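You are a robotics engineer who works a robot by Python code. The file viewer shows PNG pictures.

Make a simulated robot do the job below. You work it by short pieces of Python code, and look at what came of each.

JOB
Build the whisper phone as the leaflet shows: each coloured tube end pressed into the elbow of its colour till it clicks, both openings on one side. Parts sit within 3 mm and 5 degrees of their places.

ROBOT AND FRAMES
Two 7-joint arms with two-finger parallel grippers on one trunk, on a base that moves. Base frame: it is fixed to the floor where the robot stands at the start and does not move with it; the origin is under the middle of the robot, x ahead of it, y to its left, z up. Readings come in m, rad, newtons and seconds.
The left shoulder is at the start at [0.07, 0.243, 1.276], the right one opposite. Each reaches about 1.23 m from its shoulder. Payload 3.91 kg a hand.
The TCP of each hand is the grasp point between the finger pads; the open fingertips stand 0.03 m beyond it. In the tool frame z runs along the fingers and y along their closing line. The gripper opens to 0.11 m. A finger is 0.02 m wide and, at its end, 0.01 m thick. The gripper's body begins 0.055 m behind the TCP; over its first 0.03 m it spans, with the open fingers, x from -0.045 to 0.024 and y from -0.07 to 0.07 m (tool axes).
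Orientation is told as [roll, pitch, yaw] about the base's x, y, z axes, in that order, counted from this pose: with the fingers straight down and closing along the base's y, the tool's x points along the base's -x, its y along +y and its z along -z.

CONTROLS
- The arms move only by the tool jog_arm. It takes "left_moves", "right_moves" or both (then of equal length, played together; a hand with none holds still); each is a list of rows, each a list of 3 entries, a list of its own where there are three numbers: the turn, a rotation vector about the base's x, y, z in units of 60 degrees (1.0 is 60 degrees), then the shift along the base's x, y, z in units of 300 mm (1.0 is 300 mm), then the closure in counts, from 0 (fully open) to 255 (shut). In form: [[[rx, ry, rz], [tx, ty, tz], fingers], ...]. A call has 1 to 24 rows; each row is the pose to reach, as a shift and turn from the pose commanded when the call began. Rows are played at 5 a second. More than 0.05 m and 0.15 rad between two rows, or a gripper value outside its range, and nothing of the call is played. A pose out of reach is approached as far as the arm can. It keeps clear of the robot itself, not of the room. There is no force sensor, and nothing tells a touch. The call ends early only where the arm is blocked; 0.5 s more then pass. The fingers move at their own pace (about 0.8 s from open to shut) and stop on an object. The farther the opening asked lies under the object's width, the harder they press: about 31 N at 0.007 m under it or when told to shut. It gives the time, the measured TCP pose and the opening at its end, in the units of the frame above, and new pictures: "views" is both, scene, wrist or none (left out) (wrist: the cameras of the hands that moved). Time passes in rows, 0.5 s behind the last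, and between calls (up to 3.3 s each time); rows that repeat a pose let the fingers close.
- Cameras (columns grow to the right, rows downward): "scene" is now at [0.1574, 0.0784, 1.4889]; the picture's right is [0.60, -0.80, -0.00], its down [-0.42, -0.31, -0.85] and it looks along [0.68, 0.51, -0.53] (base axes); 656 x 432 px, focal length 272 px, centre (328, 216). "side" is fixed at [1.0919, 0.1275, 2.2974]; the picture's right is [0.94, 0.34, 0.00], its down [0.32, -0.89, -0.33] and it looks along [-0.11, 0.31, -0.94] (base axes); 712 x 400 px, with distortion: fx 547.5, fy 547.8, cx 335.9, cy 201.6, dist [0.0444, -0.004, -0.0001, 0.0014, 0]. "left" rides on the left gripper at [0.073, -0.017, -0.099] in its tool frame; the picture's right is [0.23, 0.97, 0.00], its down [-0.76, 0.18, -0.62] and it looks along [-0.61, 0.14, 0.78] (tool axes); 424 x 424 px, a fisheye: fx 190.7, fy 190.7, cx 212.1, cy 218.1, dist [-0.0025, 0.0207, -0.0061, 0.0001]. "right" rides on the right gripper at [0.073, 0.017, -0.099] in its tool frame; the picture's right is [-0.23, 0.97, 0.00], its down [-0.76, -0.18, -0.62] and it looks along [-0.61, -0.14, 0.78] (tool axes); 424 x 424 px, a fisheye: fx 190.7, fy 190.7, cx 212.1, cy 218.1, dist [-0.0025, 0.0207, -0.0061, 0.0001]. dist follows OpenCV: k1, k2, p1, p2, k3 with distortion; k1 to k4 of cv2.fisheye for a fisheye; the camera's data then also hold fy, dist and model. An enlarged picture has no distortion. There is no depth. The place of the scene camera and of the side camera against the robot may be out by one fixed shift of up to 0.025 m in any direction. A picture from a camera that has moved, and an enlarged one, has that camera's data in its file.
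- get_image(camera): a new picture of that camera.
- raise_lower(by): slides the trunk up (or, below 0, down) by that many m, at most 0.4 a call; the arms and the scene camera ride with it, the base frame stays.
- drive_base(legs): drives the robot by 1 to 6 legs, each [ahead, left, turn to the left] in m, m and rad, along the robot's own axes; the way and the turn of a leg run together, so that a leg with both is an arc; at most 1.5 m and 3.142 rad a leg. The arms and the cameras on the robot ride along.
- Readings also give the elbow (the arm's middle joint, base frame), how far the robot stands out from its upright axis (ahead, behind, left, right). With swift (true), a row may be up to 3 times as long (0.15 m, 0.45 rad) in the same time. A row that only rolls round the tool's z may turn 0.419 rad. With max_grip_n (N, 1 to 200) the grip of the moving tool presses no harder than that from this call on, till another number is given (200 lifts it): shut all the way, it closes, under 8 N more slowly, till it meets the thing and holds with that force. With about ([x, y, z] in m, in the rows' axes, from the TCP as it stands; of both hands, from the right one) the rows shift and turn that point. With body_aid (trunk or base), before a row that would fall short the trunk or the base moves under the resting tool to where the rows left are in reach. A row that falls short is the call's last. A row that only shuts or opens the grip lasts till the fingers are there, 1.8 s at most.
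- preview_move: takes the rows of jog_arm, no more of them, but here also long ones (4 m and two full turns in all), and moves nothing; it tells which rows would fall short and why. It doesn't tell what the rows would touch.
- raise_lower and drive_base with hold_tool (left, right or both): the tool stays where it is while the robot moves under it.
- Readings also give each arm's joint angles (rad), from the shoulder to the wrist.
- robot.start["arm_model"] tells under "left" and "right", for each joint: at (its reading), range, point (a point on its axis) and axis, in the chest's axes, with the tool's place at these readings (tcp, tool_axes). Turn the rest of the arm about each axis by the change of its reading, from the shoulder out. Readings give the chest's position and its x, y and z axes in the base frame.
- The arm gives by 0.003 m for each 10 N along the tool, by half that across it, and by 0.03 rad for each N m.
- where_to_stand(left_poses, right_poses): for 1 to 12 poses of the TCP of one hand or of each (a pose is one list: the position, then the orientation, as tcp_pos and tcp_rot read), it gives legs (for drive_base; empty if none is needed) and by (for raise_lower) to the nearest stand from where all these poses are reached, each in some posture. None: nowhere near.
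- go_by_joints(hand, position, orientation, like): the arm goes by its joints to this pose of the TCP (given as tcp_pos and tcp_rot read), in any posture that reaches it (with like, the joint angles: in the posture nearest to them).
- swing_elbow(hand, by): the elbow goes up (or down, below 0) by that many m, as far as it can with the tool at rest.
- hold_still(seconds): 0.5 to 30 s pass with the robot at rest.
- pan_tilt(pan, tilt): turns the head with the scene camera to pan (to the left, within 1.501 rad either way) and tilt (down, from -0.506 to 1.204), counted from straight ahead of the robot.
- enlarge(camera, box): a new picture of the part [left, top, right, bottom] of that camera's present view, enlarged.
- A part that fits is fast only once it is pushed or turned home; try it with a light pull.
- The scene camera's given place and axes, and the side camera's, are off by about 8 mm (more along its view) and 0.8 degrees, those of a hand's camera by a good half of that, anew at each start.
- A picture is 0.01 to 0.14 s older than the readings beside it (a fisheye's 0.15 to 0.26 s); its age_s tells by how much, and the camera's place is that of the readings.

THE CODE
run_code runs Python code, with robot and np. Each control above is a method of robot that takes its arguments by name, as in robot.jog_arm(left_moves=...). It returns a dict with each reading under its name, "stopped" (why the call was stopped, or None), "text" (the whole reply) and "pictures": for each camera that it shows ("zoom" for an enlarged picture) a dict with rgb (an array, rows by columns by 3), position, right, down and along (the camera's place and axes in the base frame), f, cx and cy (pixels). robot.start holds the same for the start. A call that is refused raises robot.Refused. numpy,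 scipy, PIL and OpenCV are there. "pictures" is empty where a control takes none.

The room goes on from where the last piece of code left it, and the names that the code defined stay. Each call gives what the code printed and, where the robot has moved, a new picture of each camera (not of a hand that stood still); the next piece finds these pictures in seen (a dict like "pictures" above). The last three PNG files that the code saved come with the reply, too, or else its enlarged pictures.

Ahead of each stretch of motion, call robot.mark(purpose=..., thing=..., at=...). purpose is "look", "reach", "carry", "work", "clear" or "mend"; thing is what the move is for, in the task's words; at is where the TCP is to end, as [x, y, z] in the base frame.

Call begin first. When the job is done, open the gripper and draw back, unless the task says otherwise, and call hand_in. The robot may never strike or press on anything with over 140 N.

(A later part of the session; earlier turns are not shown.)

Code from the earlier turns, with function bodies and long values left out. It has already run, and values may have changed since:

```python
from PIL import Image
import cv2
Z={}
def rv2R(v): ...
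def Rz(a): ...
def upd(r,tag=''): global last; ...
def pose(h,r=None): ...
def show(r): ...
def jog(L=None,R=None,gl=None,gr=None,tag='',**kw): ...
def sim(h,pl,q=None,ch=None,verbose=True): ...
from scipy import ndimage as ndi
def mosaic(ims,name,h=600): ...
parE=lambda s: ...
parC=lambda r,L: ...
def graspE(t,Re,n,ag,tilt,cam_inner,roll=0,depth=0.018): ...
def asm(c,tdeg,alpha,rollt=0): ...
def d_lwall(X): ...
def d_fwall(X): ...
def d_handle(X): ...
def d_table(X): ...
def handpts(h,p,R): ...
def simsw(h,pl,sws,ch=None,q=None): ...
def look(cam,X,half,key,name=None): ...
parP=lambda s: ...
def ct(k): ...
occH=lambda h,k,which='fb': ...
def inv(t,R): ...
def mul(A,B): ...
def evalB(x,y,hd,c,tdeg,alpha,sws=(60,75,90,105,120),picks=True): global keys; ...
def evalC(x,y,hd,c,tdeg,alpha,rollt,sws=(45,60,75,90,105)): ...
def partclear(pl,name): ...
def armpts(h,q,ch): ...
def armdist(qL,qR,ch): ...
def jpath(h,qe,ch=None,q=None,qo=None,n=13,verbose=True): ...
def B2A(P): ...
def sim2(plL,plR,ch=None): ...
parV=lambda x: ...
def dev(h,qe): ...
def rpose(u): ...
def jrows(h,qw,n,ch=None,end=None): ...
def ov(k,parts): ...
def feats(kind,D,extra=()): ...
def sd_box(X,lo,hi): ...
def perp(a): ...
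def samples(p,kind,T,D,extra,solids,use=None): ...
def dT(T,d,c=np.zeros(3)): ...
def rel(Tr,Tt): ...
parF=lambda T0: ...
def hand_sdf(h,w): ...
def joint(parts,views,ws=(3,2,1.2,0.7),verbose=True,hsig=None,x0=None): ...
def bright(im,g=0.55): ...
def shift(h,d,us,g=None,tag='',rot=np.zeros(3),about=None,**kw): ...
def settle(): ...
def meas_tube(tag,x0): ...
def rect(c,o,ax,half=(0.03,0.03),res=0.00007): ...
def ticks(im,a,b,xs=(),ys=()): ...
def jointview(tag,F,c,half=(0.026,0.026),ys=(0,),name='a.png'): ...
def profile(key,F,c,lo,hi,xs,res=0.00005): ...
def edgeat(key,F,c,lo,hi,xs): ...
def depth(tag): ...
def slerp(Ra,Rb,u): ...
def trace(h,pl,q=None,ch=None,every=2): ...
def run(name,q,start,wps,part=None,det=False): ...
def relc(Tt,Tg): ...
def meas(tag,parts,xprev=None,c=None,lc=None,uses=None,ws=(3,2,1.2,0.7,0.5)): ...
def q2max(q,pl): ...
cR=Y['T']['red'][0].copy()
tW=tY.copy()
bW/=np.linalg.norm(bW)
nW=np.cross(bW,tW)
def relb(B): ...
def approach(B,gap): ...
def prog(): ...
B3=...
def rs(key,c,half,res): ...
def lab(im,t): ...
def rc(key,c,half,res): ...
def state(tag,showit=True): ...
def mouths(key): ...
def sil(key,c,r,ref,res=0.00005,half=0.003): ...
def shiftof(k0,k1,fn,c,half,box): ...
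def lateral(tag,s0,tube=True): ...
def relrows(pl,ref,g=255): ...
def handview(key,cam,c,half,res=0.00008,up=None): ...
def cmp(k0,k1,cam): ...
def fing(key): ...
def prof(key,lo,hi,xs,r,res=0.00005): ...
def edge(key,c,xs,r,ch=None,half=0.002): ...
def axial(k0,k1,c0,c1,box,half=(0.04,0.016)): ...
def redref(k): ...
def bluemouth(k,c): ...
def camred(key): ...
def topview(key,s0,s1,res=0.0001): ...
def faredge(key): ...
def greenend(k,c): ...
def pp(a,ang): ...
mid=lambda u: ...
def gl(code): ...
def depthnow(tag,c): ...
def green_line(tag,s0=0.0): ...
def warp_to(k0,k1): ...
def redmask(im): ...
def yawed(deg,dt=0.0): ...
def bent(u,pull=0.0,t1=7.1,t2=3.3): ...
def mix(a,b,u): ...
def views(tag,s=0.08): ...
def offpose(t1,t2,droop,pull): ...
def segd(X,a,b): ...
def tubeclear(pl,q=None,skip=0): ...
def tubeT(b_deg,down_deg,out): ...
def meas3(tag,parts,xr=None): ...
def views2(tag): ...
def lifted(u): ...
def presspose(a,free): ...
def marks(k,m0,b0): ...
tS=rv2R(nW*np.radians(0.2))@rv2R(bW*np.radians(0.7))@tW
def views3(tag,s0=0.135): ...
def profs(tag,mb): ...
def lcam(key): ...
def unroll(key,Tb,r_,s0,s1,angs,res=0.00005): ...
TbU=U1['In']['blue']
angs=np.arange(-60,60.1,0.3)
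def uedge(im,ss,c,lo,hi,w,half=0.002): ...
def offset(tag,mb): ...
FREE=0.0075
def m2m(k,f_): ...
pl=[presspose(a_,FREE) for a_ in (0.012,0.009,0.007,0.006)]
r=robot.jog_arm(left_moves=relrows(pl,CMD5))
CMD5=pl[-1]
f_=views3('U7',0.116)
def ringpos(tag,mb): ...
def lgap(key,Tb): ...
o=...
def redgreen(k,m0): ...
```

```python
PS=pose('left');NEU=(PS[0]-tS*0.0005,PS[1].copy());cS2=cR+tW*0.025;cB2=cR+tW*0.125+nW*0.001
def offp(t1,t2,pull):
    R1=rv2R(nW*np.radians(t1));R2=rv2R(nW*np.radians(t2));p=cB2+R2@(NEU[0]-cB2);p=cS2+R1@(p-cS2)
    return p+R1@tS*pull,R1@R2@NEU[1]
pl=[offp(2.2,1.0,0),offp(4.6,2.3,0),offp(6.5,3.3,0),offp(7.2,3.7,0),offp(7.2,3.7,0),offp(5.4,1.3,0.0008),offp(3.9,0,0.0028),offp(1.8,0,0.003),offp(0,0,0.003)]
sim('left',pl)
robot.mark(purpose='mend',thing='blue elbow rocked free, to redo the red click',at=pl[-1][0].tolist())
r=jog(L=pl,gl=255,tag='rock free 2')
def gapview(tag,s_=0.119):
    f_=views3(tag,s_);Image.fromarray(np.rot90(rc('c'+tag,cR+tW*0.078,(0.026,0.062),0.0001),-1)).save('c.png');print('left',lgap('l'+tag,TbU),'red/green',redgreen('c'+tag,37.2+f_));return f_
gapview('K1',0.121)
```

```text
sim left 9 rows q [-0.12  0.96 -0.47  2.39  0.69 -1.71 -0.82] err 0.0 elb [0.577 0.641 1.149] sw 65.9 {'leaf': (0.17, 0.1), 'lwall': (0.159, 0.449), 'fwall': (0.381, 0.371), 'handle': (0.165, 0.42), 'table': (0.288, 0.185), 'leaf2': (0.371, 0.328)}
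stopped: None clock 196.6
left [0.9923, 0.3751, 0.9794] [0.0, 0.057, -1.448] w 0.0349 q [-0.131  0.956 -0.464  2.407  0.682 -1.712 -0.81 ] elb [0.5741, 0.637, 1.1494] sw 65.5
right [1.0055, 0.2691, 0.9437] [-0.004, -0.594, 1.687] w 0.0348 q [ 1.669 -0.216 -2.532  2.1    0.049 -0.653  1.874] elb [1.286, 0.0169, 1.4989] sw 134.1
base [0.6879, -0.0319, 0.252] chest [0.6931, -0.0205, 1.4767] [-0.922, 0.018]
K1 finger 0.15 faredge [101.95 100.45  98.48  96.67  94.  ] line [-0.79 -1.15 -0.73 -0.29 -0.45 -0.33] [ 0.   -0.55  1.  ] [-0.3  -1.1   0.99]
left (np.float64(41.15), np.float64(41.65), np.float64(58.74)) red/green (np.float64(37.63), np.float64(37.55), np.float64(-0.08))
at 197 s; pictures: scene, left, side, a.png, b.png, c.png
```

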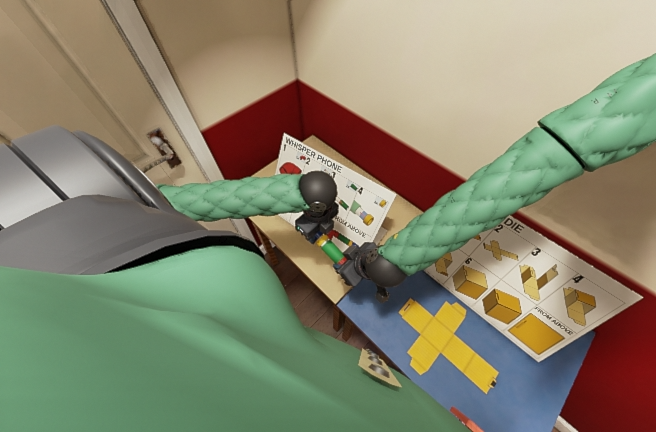

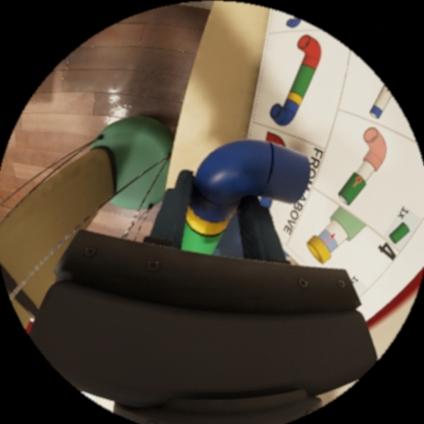

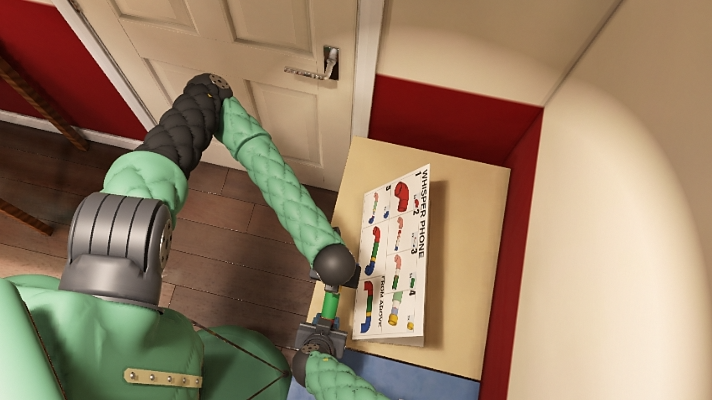

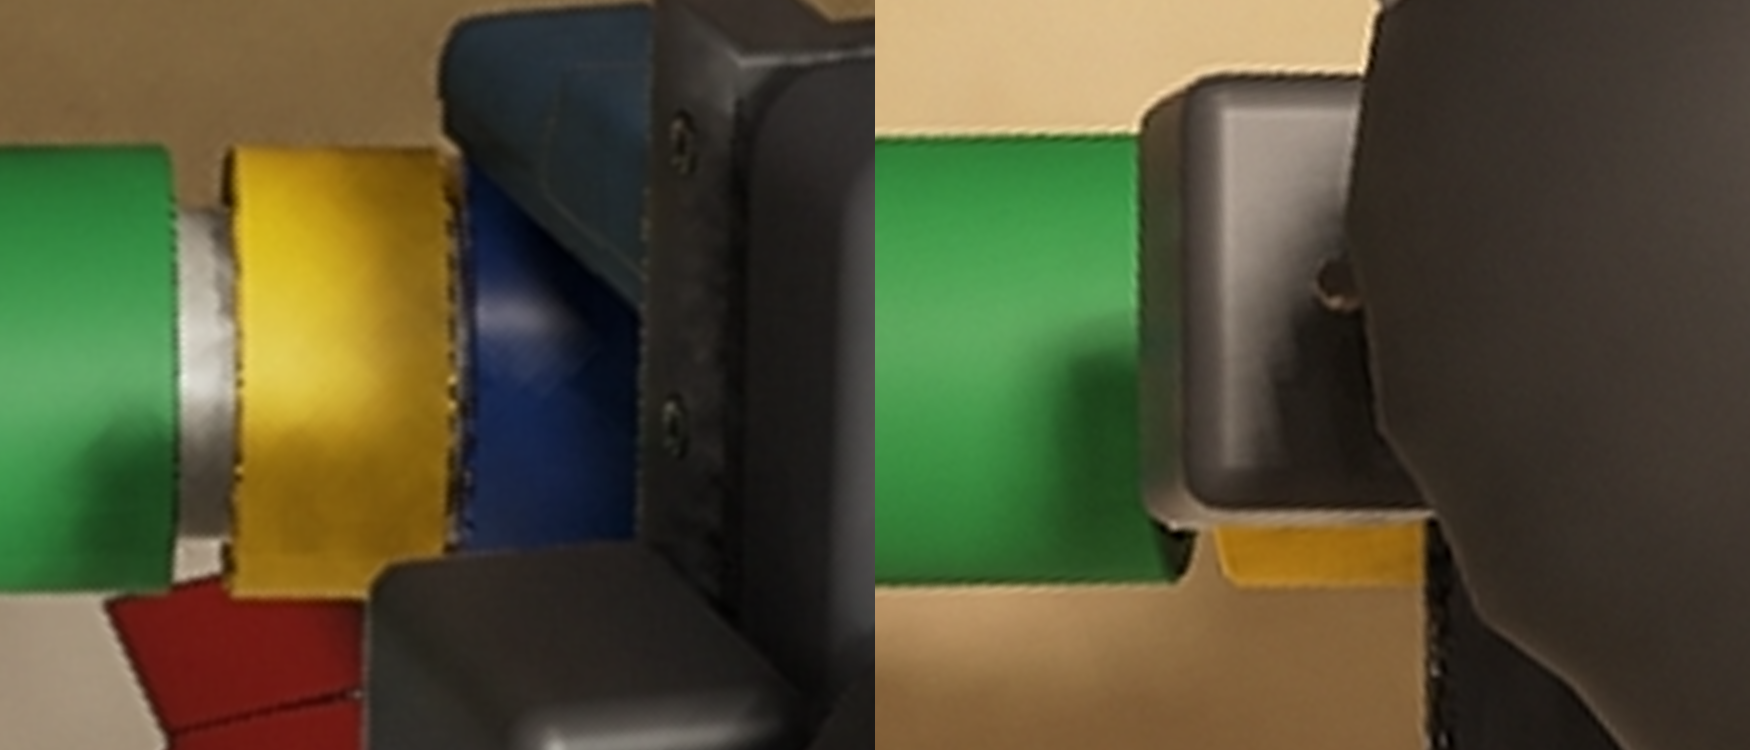

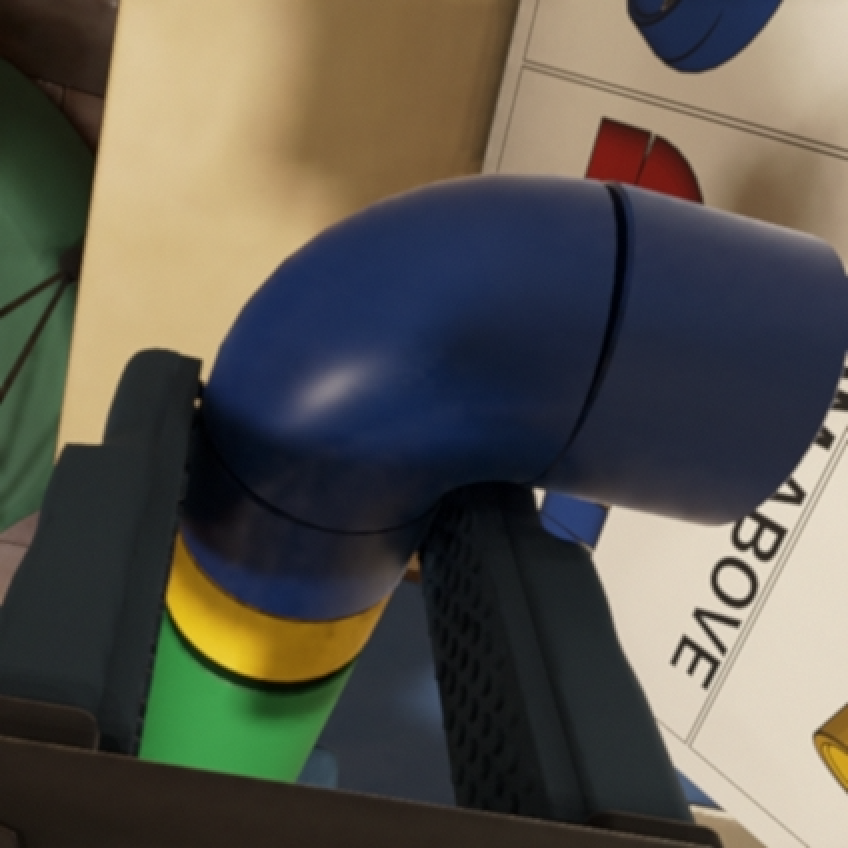

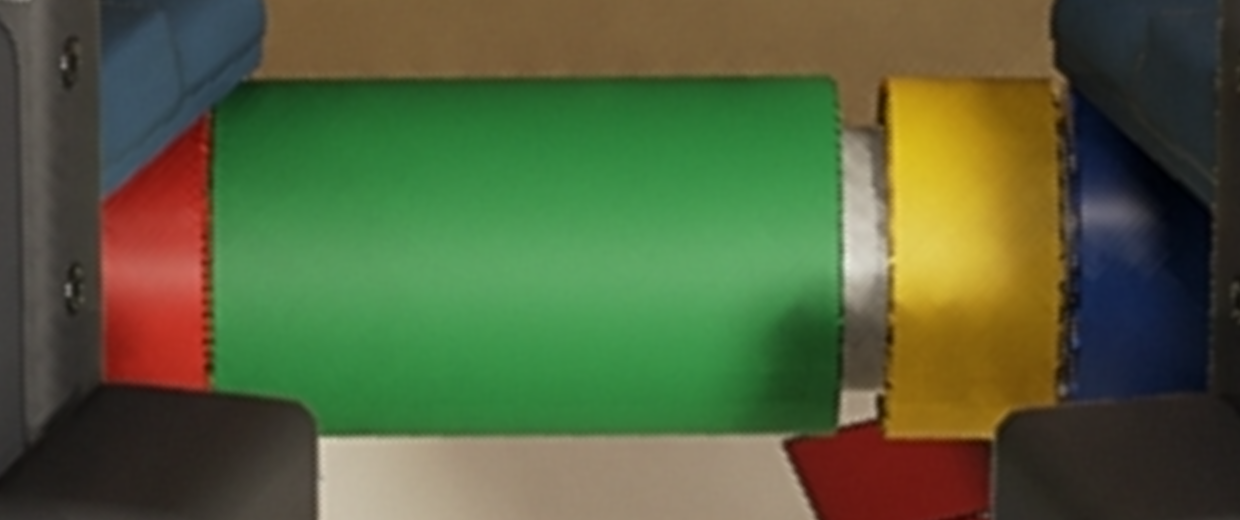

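```python
PS=pose('left');Ry=rv2R(-nW*np.radians(0.3))
pL_,RL_=cB2+Ry@(PS[0]-cB2)+bW*0.0006-nW*0.0002,Ry@PS[1];pR_=pose('right')[0];FREE=0.0045
pl=[presspose(a_,FREE) for a_ in (0.0004,0.0012,0.0025,0.004,0.0055,0.007,0.0085,0.0098,0.0098)]
robot.mark(purpose='work',thing='red tube end into the red elbow, till it clicks',at=(pL_-tS*0.007).tolist())
r=jog(L=pl,gl=255,tag='press soft',max_grip_n=7);CMD5=pl[-1]
f_=gapview('K2',0.114);m2m('cK2',f_)
```

```text
stopped: None clock 198.5
left [0.9936, 0.3684, 0.977] [-0.002, 0.067, -1.458] w 0.0359 q [-0.115  0.939 -0.49   2.405  0.663 -1.731 -0.81 ] elb [0.5767, 0.6317, 1.1442] sw 64.2
right [1.0052, 0.266, 0.9425] [-0.003, -0.586, 1.684] w 0.0348 q [ 1.67  -0.216 -2.536  2.101  0.054 -0.654  1.876] elb [1.2902, 0.0177, 1.495] sw 134.4
base [0.6879, -0.0319, 0.252] chest [0.693, -0.0207, 1.4767] [-0.922, 0.018]
K2 finger -2.80 faredge [98.84 98.46 97.54 96.8  95.67] line [ 0.11 -0.11 -0.44  0.41  0.4  -0.02] [0.75 2.35 1.  ] [0.45 1.85 1.  ]
left (np.float64(40.7), np.float64(41.2), np.float64(58.38)) red/green (np.float64(34.84), np.float64(34.74), np.float64(-0.1))
cK2 red mouth 34.23 blue mouth 115.21 mouth to mouth 80.99
at 199 s; pictures: scene, left, side, a.png, b.png, c.png
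```

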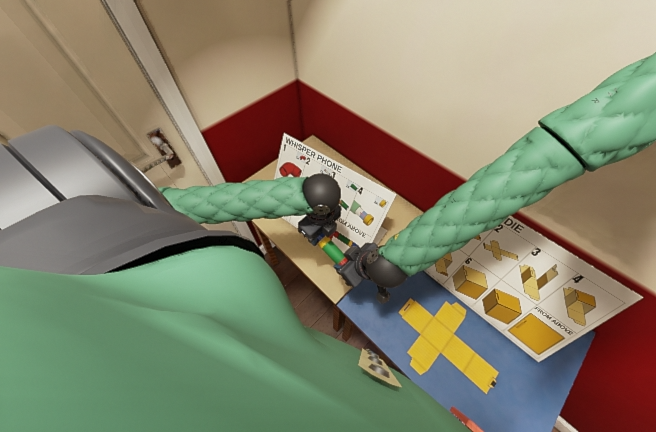

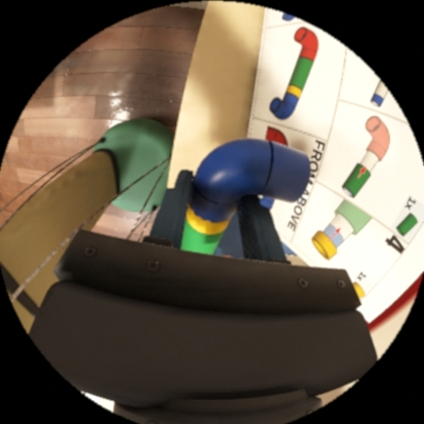

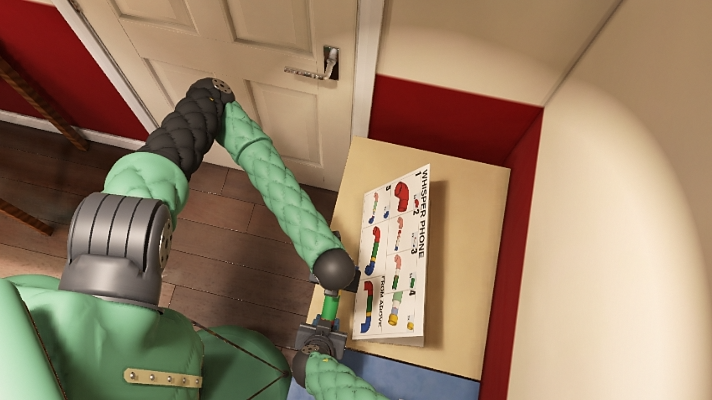

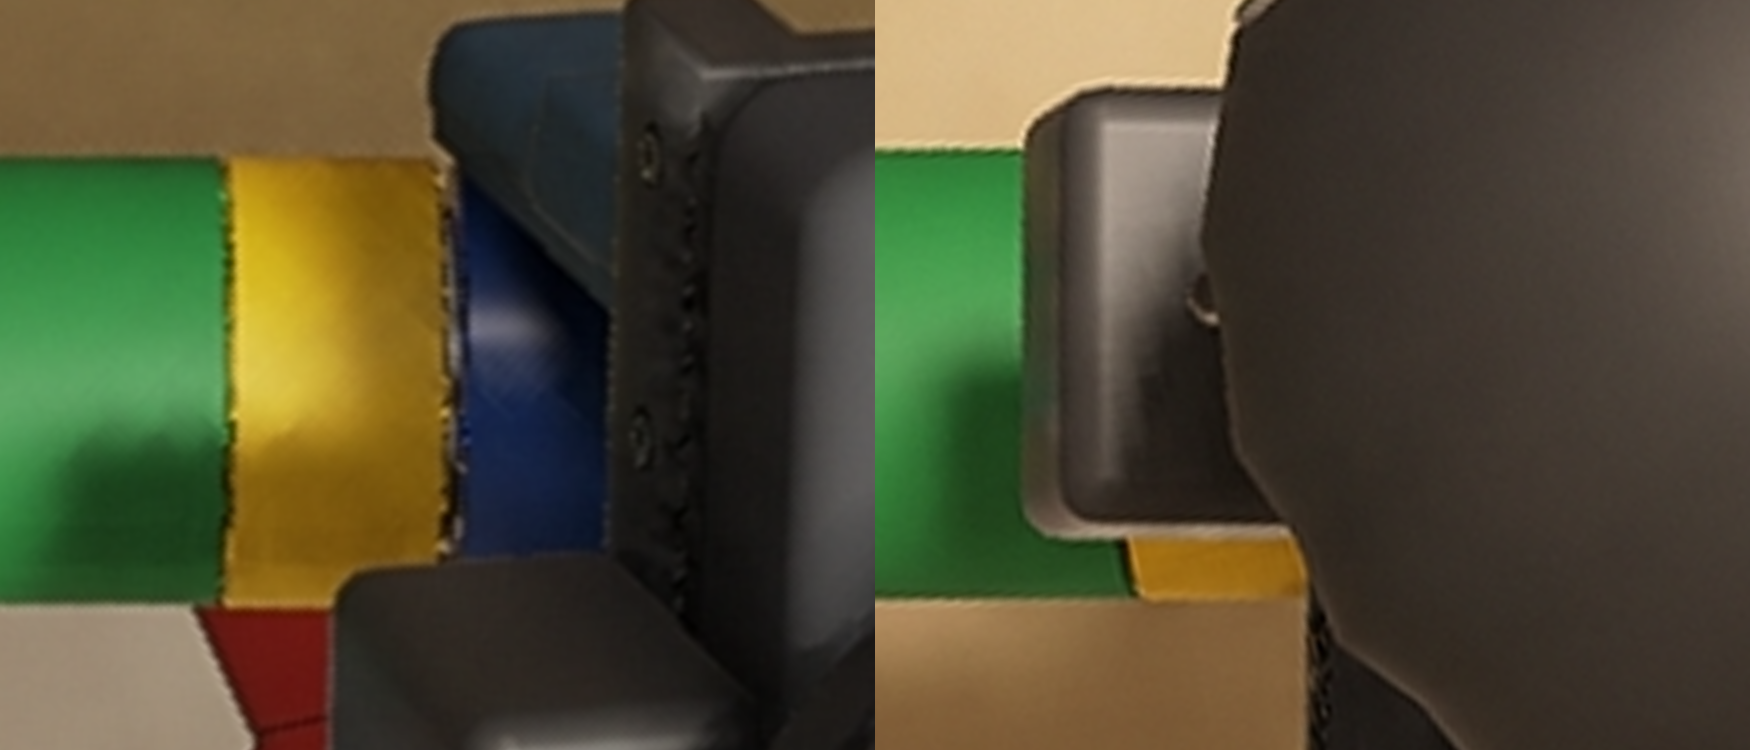

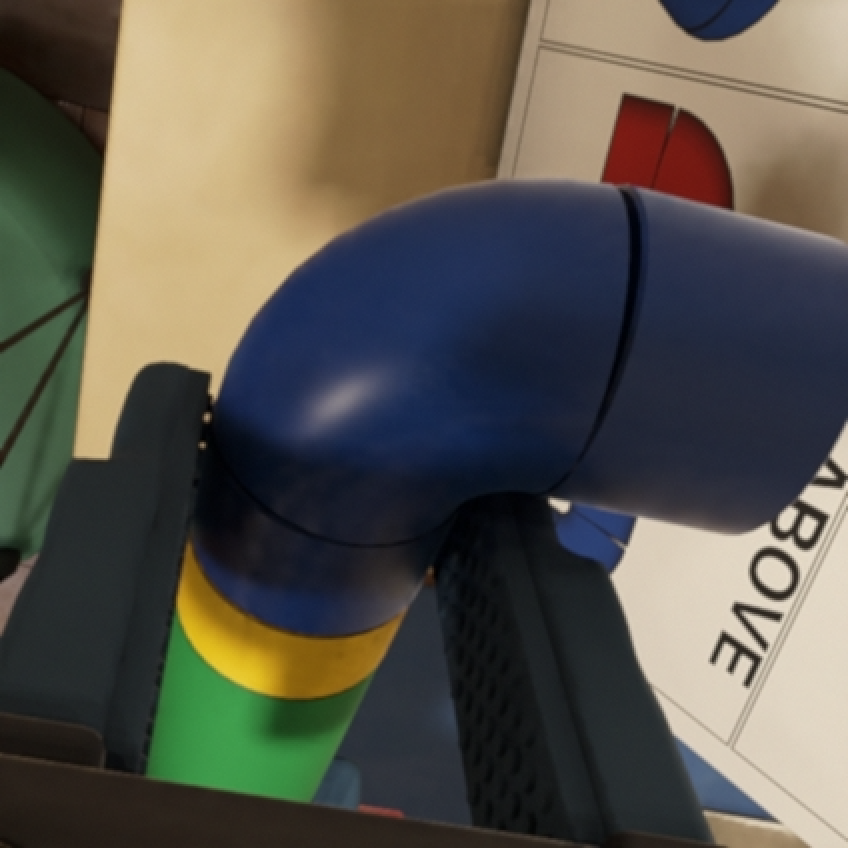

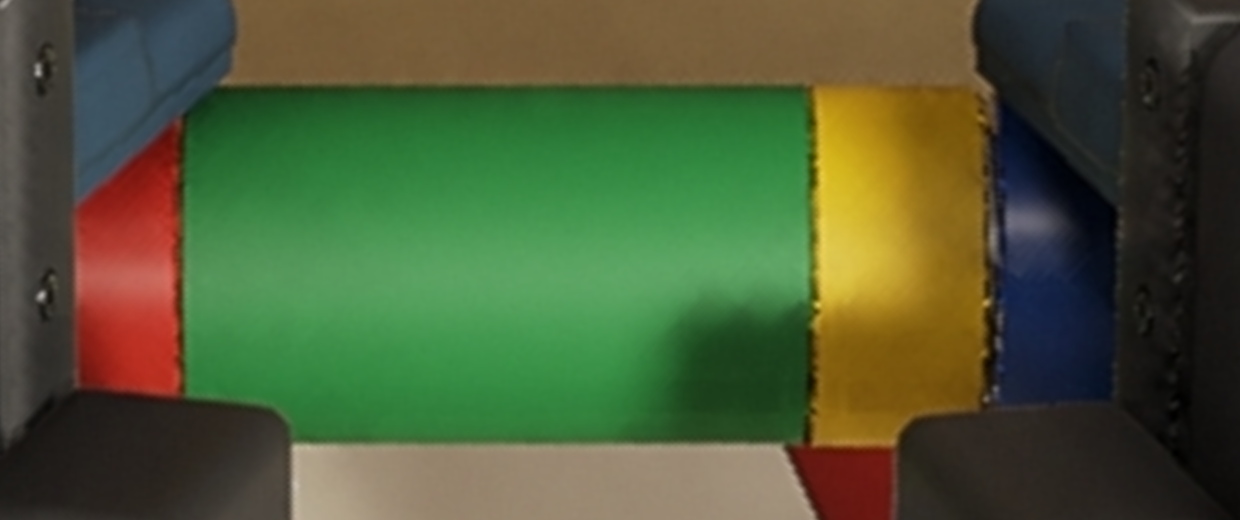

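```python
img=np.full((900,1500,3),255,np.uint8)
cols=[(0,0,0),(120,120,120),(255,0,0),(0,160,0),(0,0,255),(200,0,200)]
for j,(k,g0) in enumerate((('cjU5',99.6),('cV3',100.2),('cjU6',96.05),('cjK2',96.6),('cjU7',100.45),('cZ0',101.1))):
    xs_=np.r_[np.linspace(-0.009,-0.004,21),np.linspace(0.001,0.008,29)]
    gr=edge(k,g0,np.linspace(-0.006,0.006,25),0.018,[1,-0.7,0],half=0.002)
    s,p=prof(k,gr*1e-3+0.015,gr*1e-3+0.022,xs_,0.0150)
    for c_,y0 in ((0,440),(2,880)):
        v=p[:,c_]/np.median(p[:15,0]);pts=np.c_[20+(s-gr-15)/7*1440,y0-v*400].astype(np.int32);cv2.polylines(img,[pts],False,cols[j],2)
    cv2.putText(img,k,(1250,30+25*j),0,0.7,cols[j],2)
for t in range(8): cv2.line(img,(20+int(t*1440/7),0),(20+int(t*1440/7),900),(220,220,220),1);cv2.putText(img,str(15+t),(22+int(t*1440/7),895),0,0.5,(0,0,0),1)
Image.fromarray(img).save('a.png')
o=[]
for k,m0 in (('cd1',39),('cd2',36.3),('cd3',41.4),('cG1',40.3),('cX6s',40.4),('cX5s',40.4),('cW6',36.5)):
    o.append(lab(bright(np.rot90(rc(k,cR+tW*m0*1e-3,(0.02,0.004),0.00003),-1).copy(),0.6),k))
Image.fromarray(np.hstack(o)).save('b.png')
```

```text
at 199 s; pictures: a.png, b.png
```

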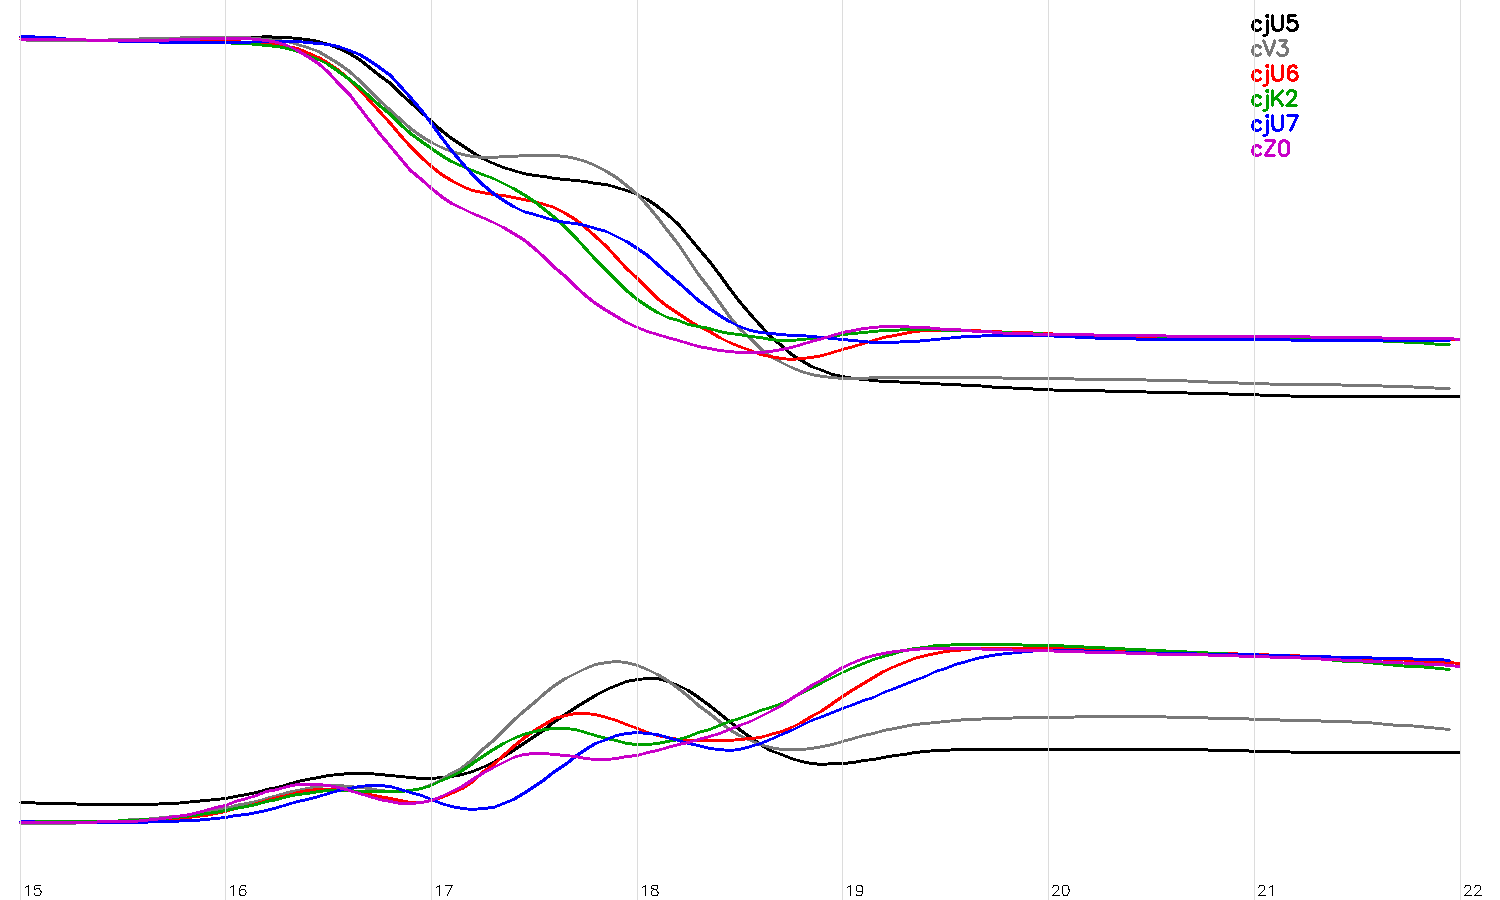

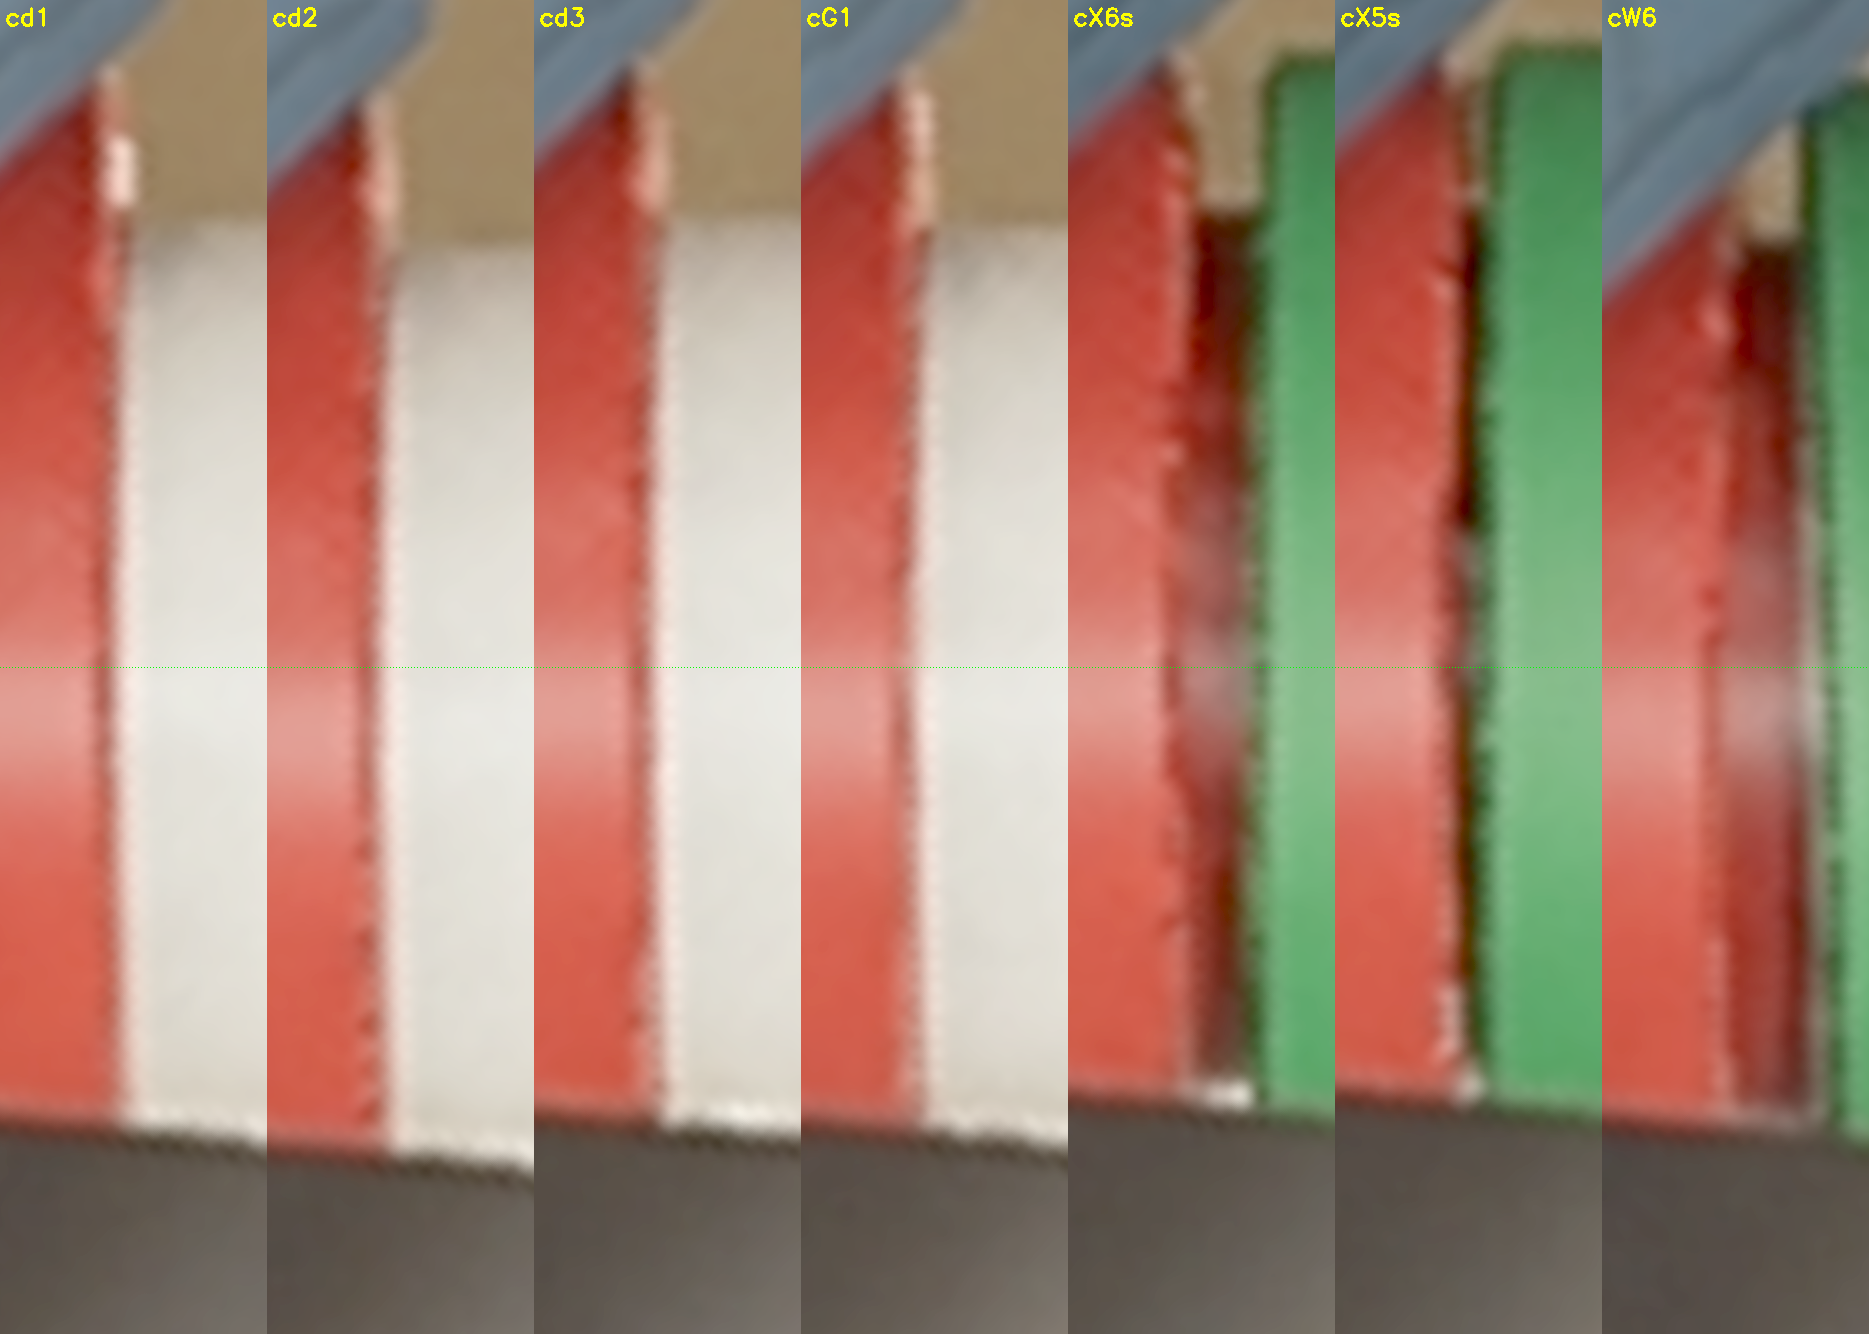

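```python
NEU=presspose(0.0044,FREE)
pl=[presspose(0.008,FREE),mix(presspose(0.0055,FREE),offp(0.5,0.2,0),0.5),offp(2.4,1.1,0),offp(4.8,2.5,0),offp(6.6,3.5,0),offp(7.4,3.9,0.0005),offp(7.4,3.9,0.003),offp(7.4,3.9,0.0055),offp(7.4,3.9,0.0075)]
sim('left',pl)
robot.mark(purpose='mend',thing='blue elbow drawn free, to redo the red click',at=pl[-1][0].tolist())
r=robot.jog_arm(left_moves=relrows(pl,CMD5),max_grip_n=200); upd(r,'bind and draw'); show(r);CMD5=pl[-1]
def bentview(tag):
    look('side',cR+tW*0.06,0.07,'s'+tag);look('scene',cR+tW*0.08,0.065,'c'+tag);look('left',pose('left')[0]+tW*0.003+bW*0.008-nW*0.02,0.05,'l'+tag)
    w=warp_to('lU7','l'+tag);d=np.clip(128+2*(w.astype(float)-Z['lU7']['rgb']),0,255).astype(np.uint8);mosaic([w,d],'b.png',640)
    a=np.rot90(rc('c'+tag,cR+tW*0.08,(0.032,0.07),0.0001),-1);b=np.rot90(rs('s'+tag,cR+tW*0.06,(0.032,0.07),0.0001),-1)
    Image.fromarray(np.vstack([a,b])).save('a.png')
    print('finger',redref('c'+tag),shiftof('sV4','s'+tag,rs,cR+tW*0.035,(0.035,0.022),(60,230,330,600)))
bentview('K3')
```

```text
sim left 9 rows q [-0.21  0.95 -0.4   2.42  0.63 -1.67 -0.65] err 0.0 elb [0.548 0.632 1.151] sw 65.7 {'leaf': (0.169, 0.099), 'lwall': (0.163, 0.449), 'fwall': (0.38, 0.37), 'handle': (0.166, 0.419), 'table': (0.287, 0.186), 'leaf2': (0.366, 0.321)}
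stopped: None clock 200.5
left [0.9772, 0.3737, 0.9785] [0.05, 0.05, -1.282] w 0.0352 q [-0.215  0.946 -0.41   2.438  0.625 -1.686 -0.661] elb [0.5458, 0.6295, 1.1487] sw 65.1
right [1.0049, 0.2722, 0.9436] [-0.013, -0.598, 1.708] w 0.0356 q [ 1.672 -0.218 -2.532  2.098  0.038 -0.649  1.869] elb [1.2878, 0.0181, 1.4969] sw 134.4
base [0.6879, -0.0319, 0.252] chest [0.6922, -0.0202, 1.4753] [-0.922, 0.018]
finger 2.050000000000005 (np.float64(-0.2), np.float64(-2.0), 0.965)
at 201 s; pictures: scene, right, left, side, b.png, a.png
```

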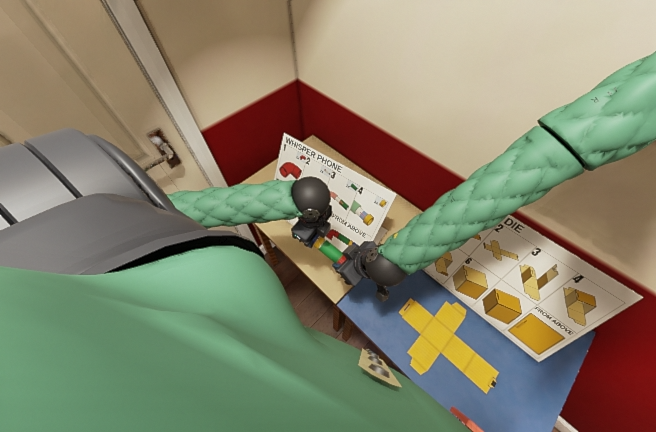

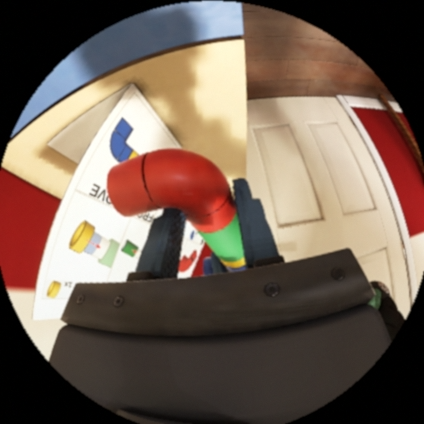

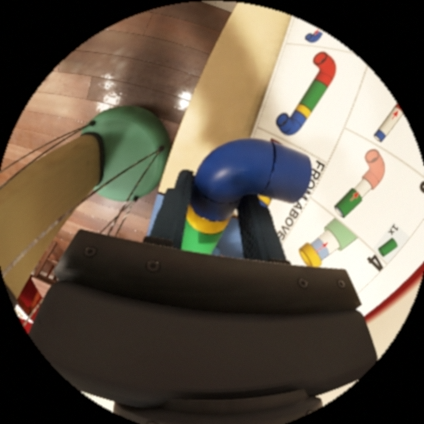

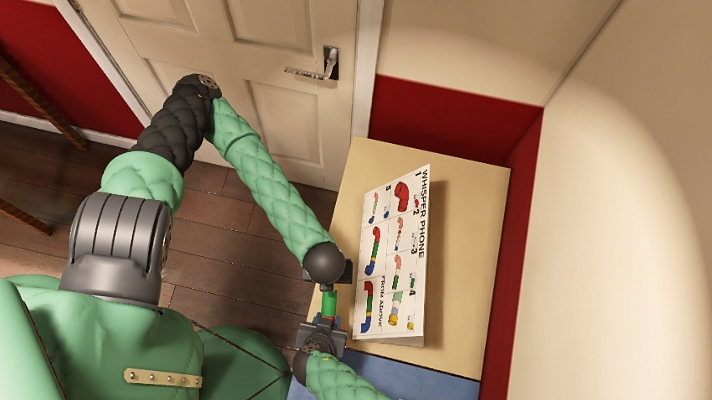

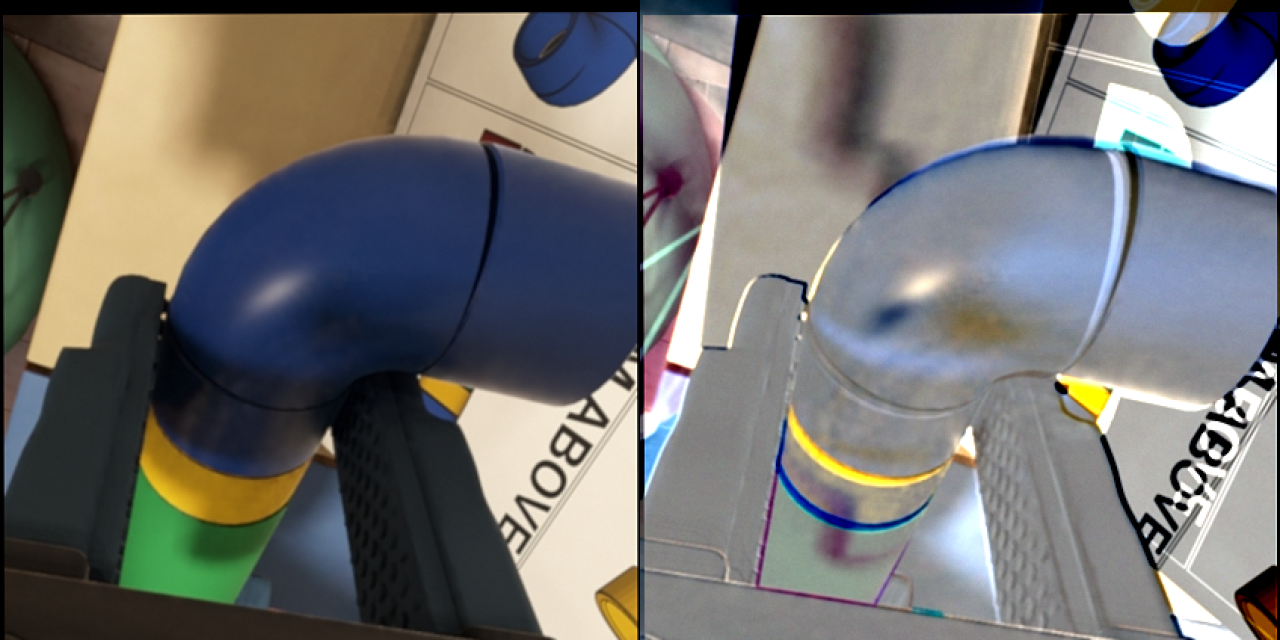

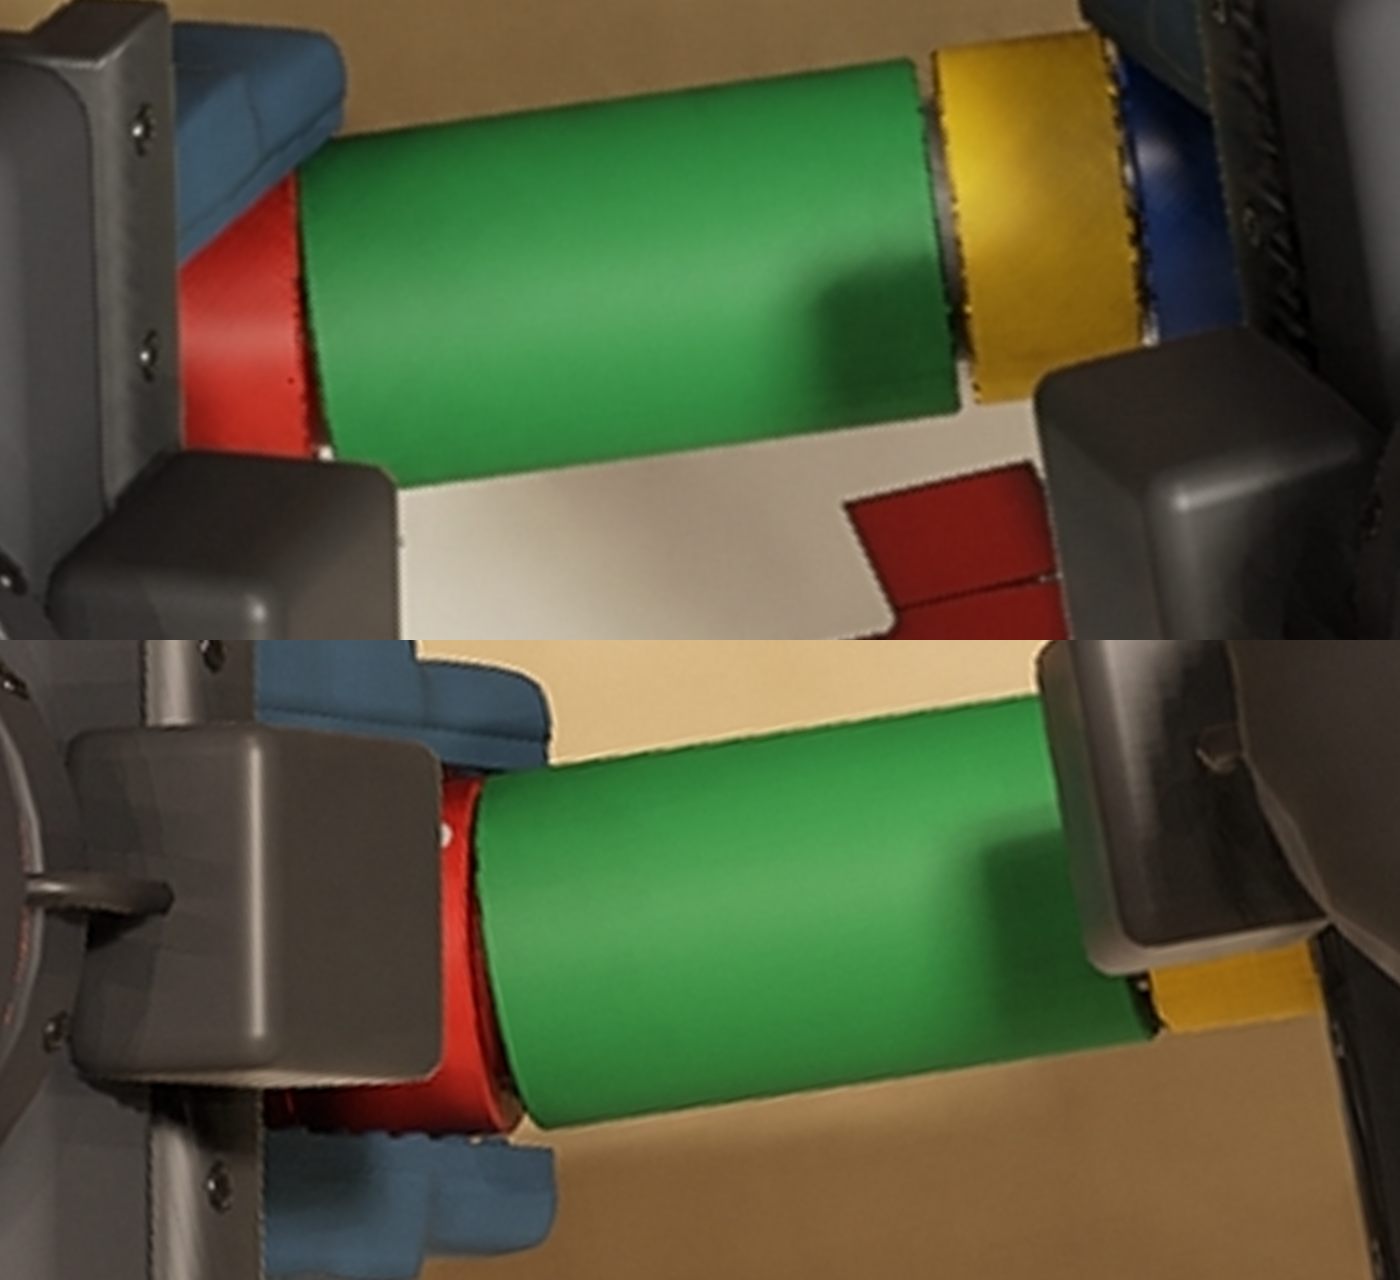

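```python
pl=[offp(7.1,3.7,0.004),offp(6.6,3.4,-0.001),offp(6.2,3.2,-0.006),offp(6.0,3.1,-0.010),offp(6.0,3.1,-0.0115)]
def withcomp(P_,u_):
    R1=rv2R(bW*np.radians(-0.09*u_));R2=rv2R(bW*np.radians(-0.095*u_));return pR_+R2@(P_[0]-pR_),R2@R1@P_[1]
pl=[withcomp(P_,u_) for P_,u_ in zip(pl,(0,0.5,3,4.8,5.5))]
sim('left',pl)
r=robot.jog_arm(left_moves=relrows(pl,CMD5)); upd(r,'kink and push'); show(r);CMD5=pl[-1]
bentview('K4')
```

```text
sim left 5 rows q [-0.18  0.91 -0.44  2.41  0.63 -1.69 -0.69] err 0.0 elb [0.559 0.621 1.132] sw 62.5 {'leaf': (0.181, 0.107), 'lwall': (0.167, 0.452), 'fwall': (0.398, 0.38), 'handle': (0.18, 0.423), 'table': (0.284, 0.182), 'leaf2': (0.372, 0.326)}
stopped: None clock 201.9
left [0.9837, 0.3652, 0.976] [0.035, 0.063, -1.307] w 0.0352 q [-0.176  0.923 -0.452  2.428  0.611 -1.717 -0.679] elb [0.5614, 0.6252, 1.1347] sw 63.1
right [1.0071, 0.2638, 0.9411] [-0.011, -0.578, 1.703] w 0.0356 q [ 1.677 -0.222 -2.543  2.103  0.056 -0.648  1.869] elb [1.2844, 0.0209, 1.5005] sw 135.2
base [0.6879, -0.0319, 0.252] chest [0.6922, -0.0204, 1.4753] [-0.922, 0.018]
finger -6.399999999999995 (np.float64(0.95), np.float64(6.3), 0.972)
at 202 s; pictures: scene, right, left, side, b.png, a.png
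```

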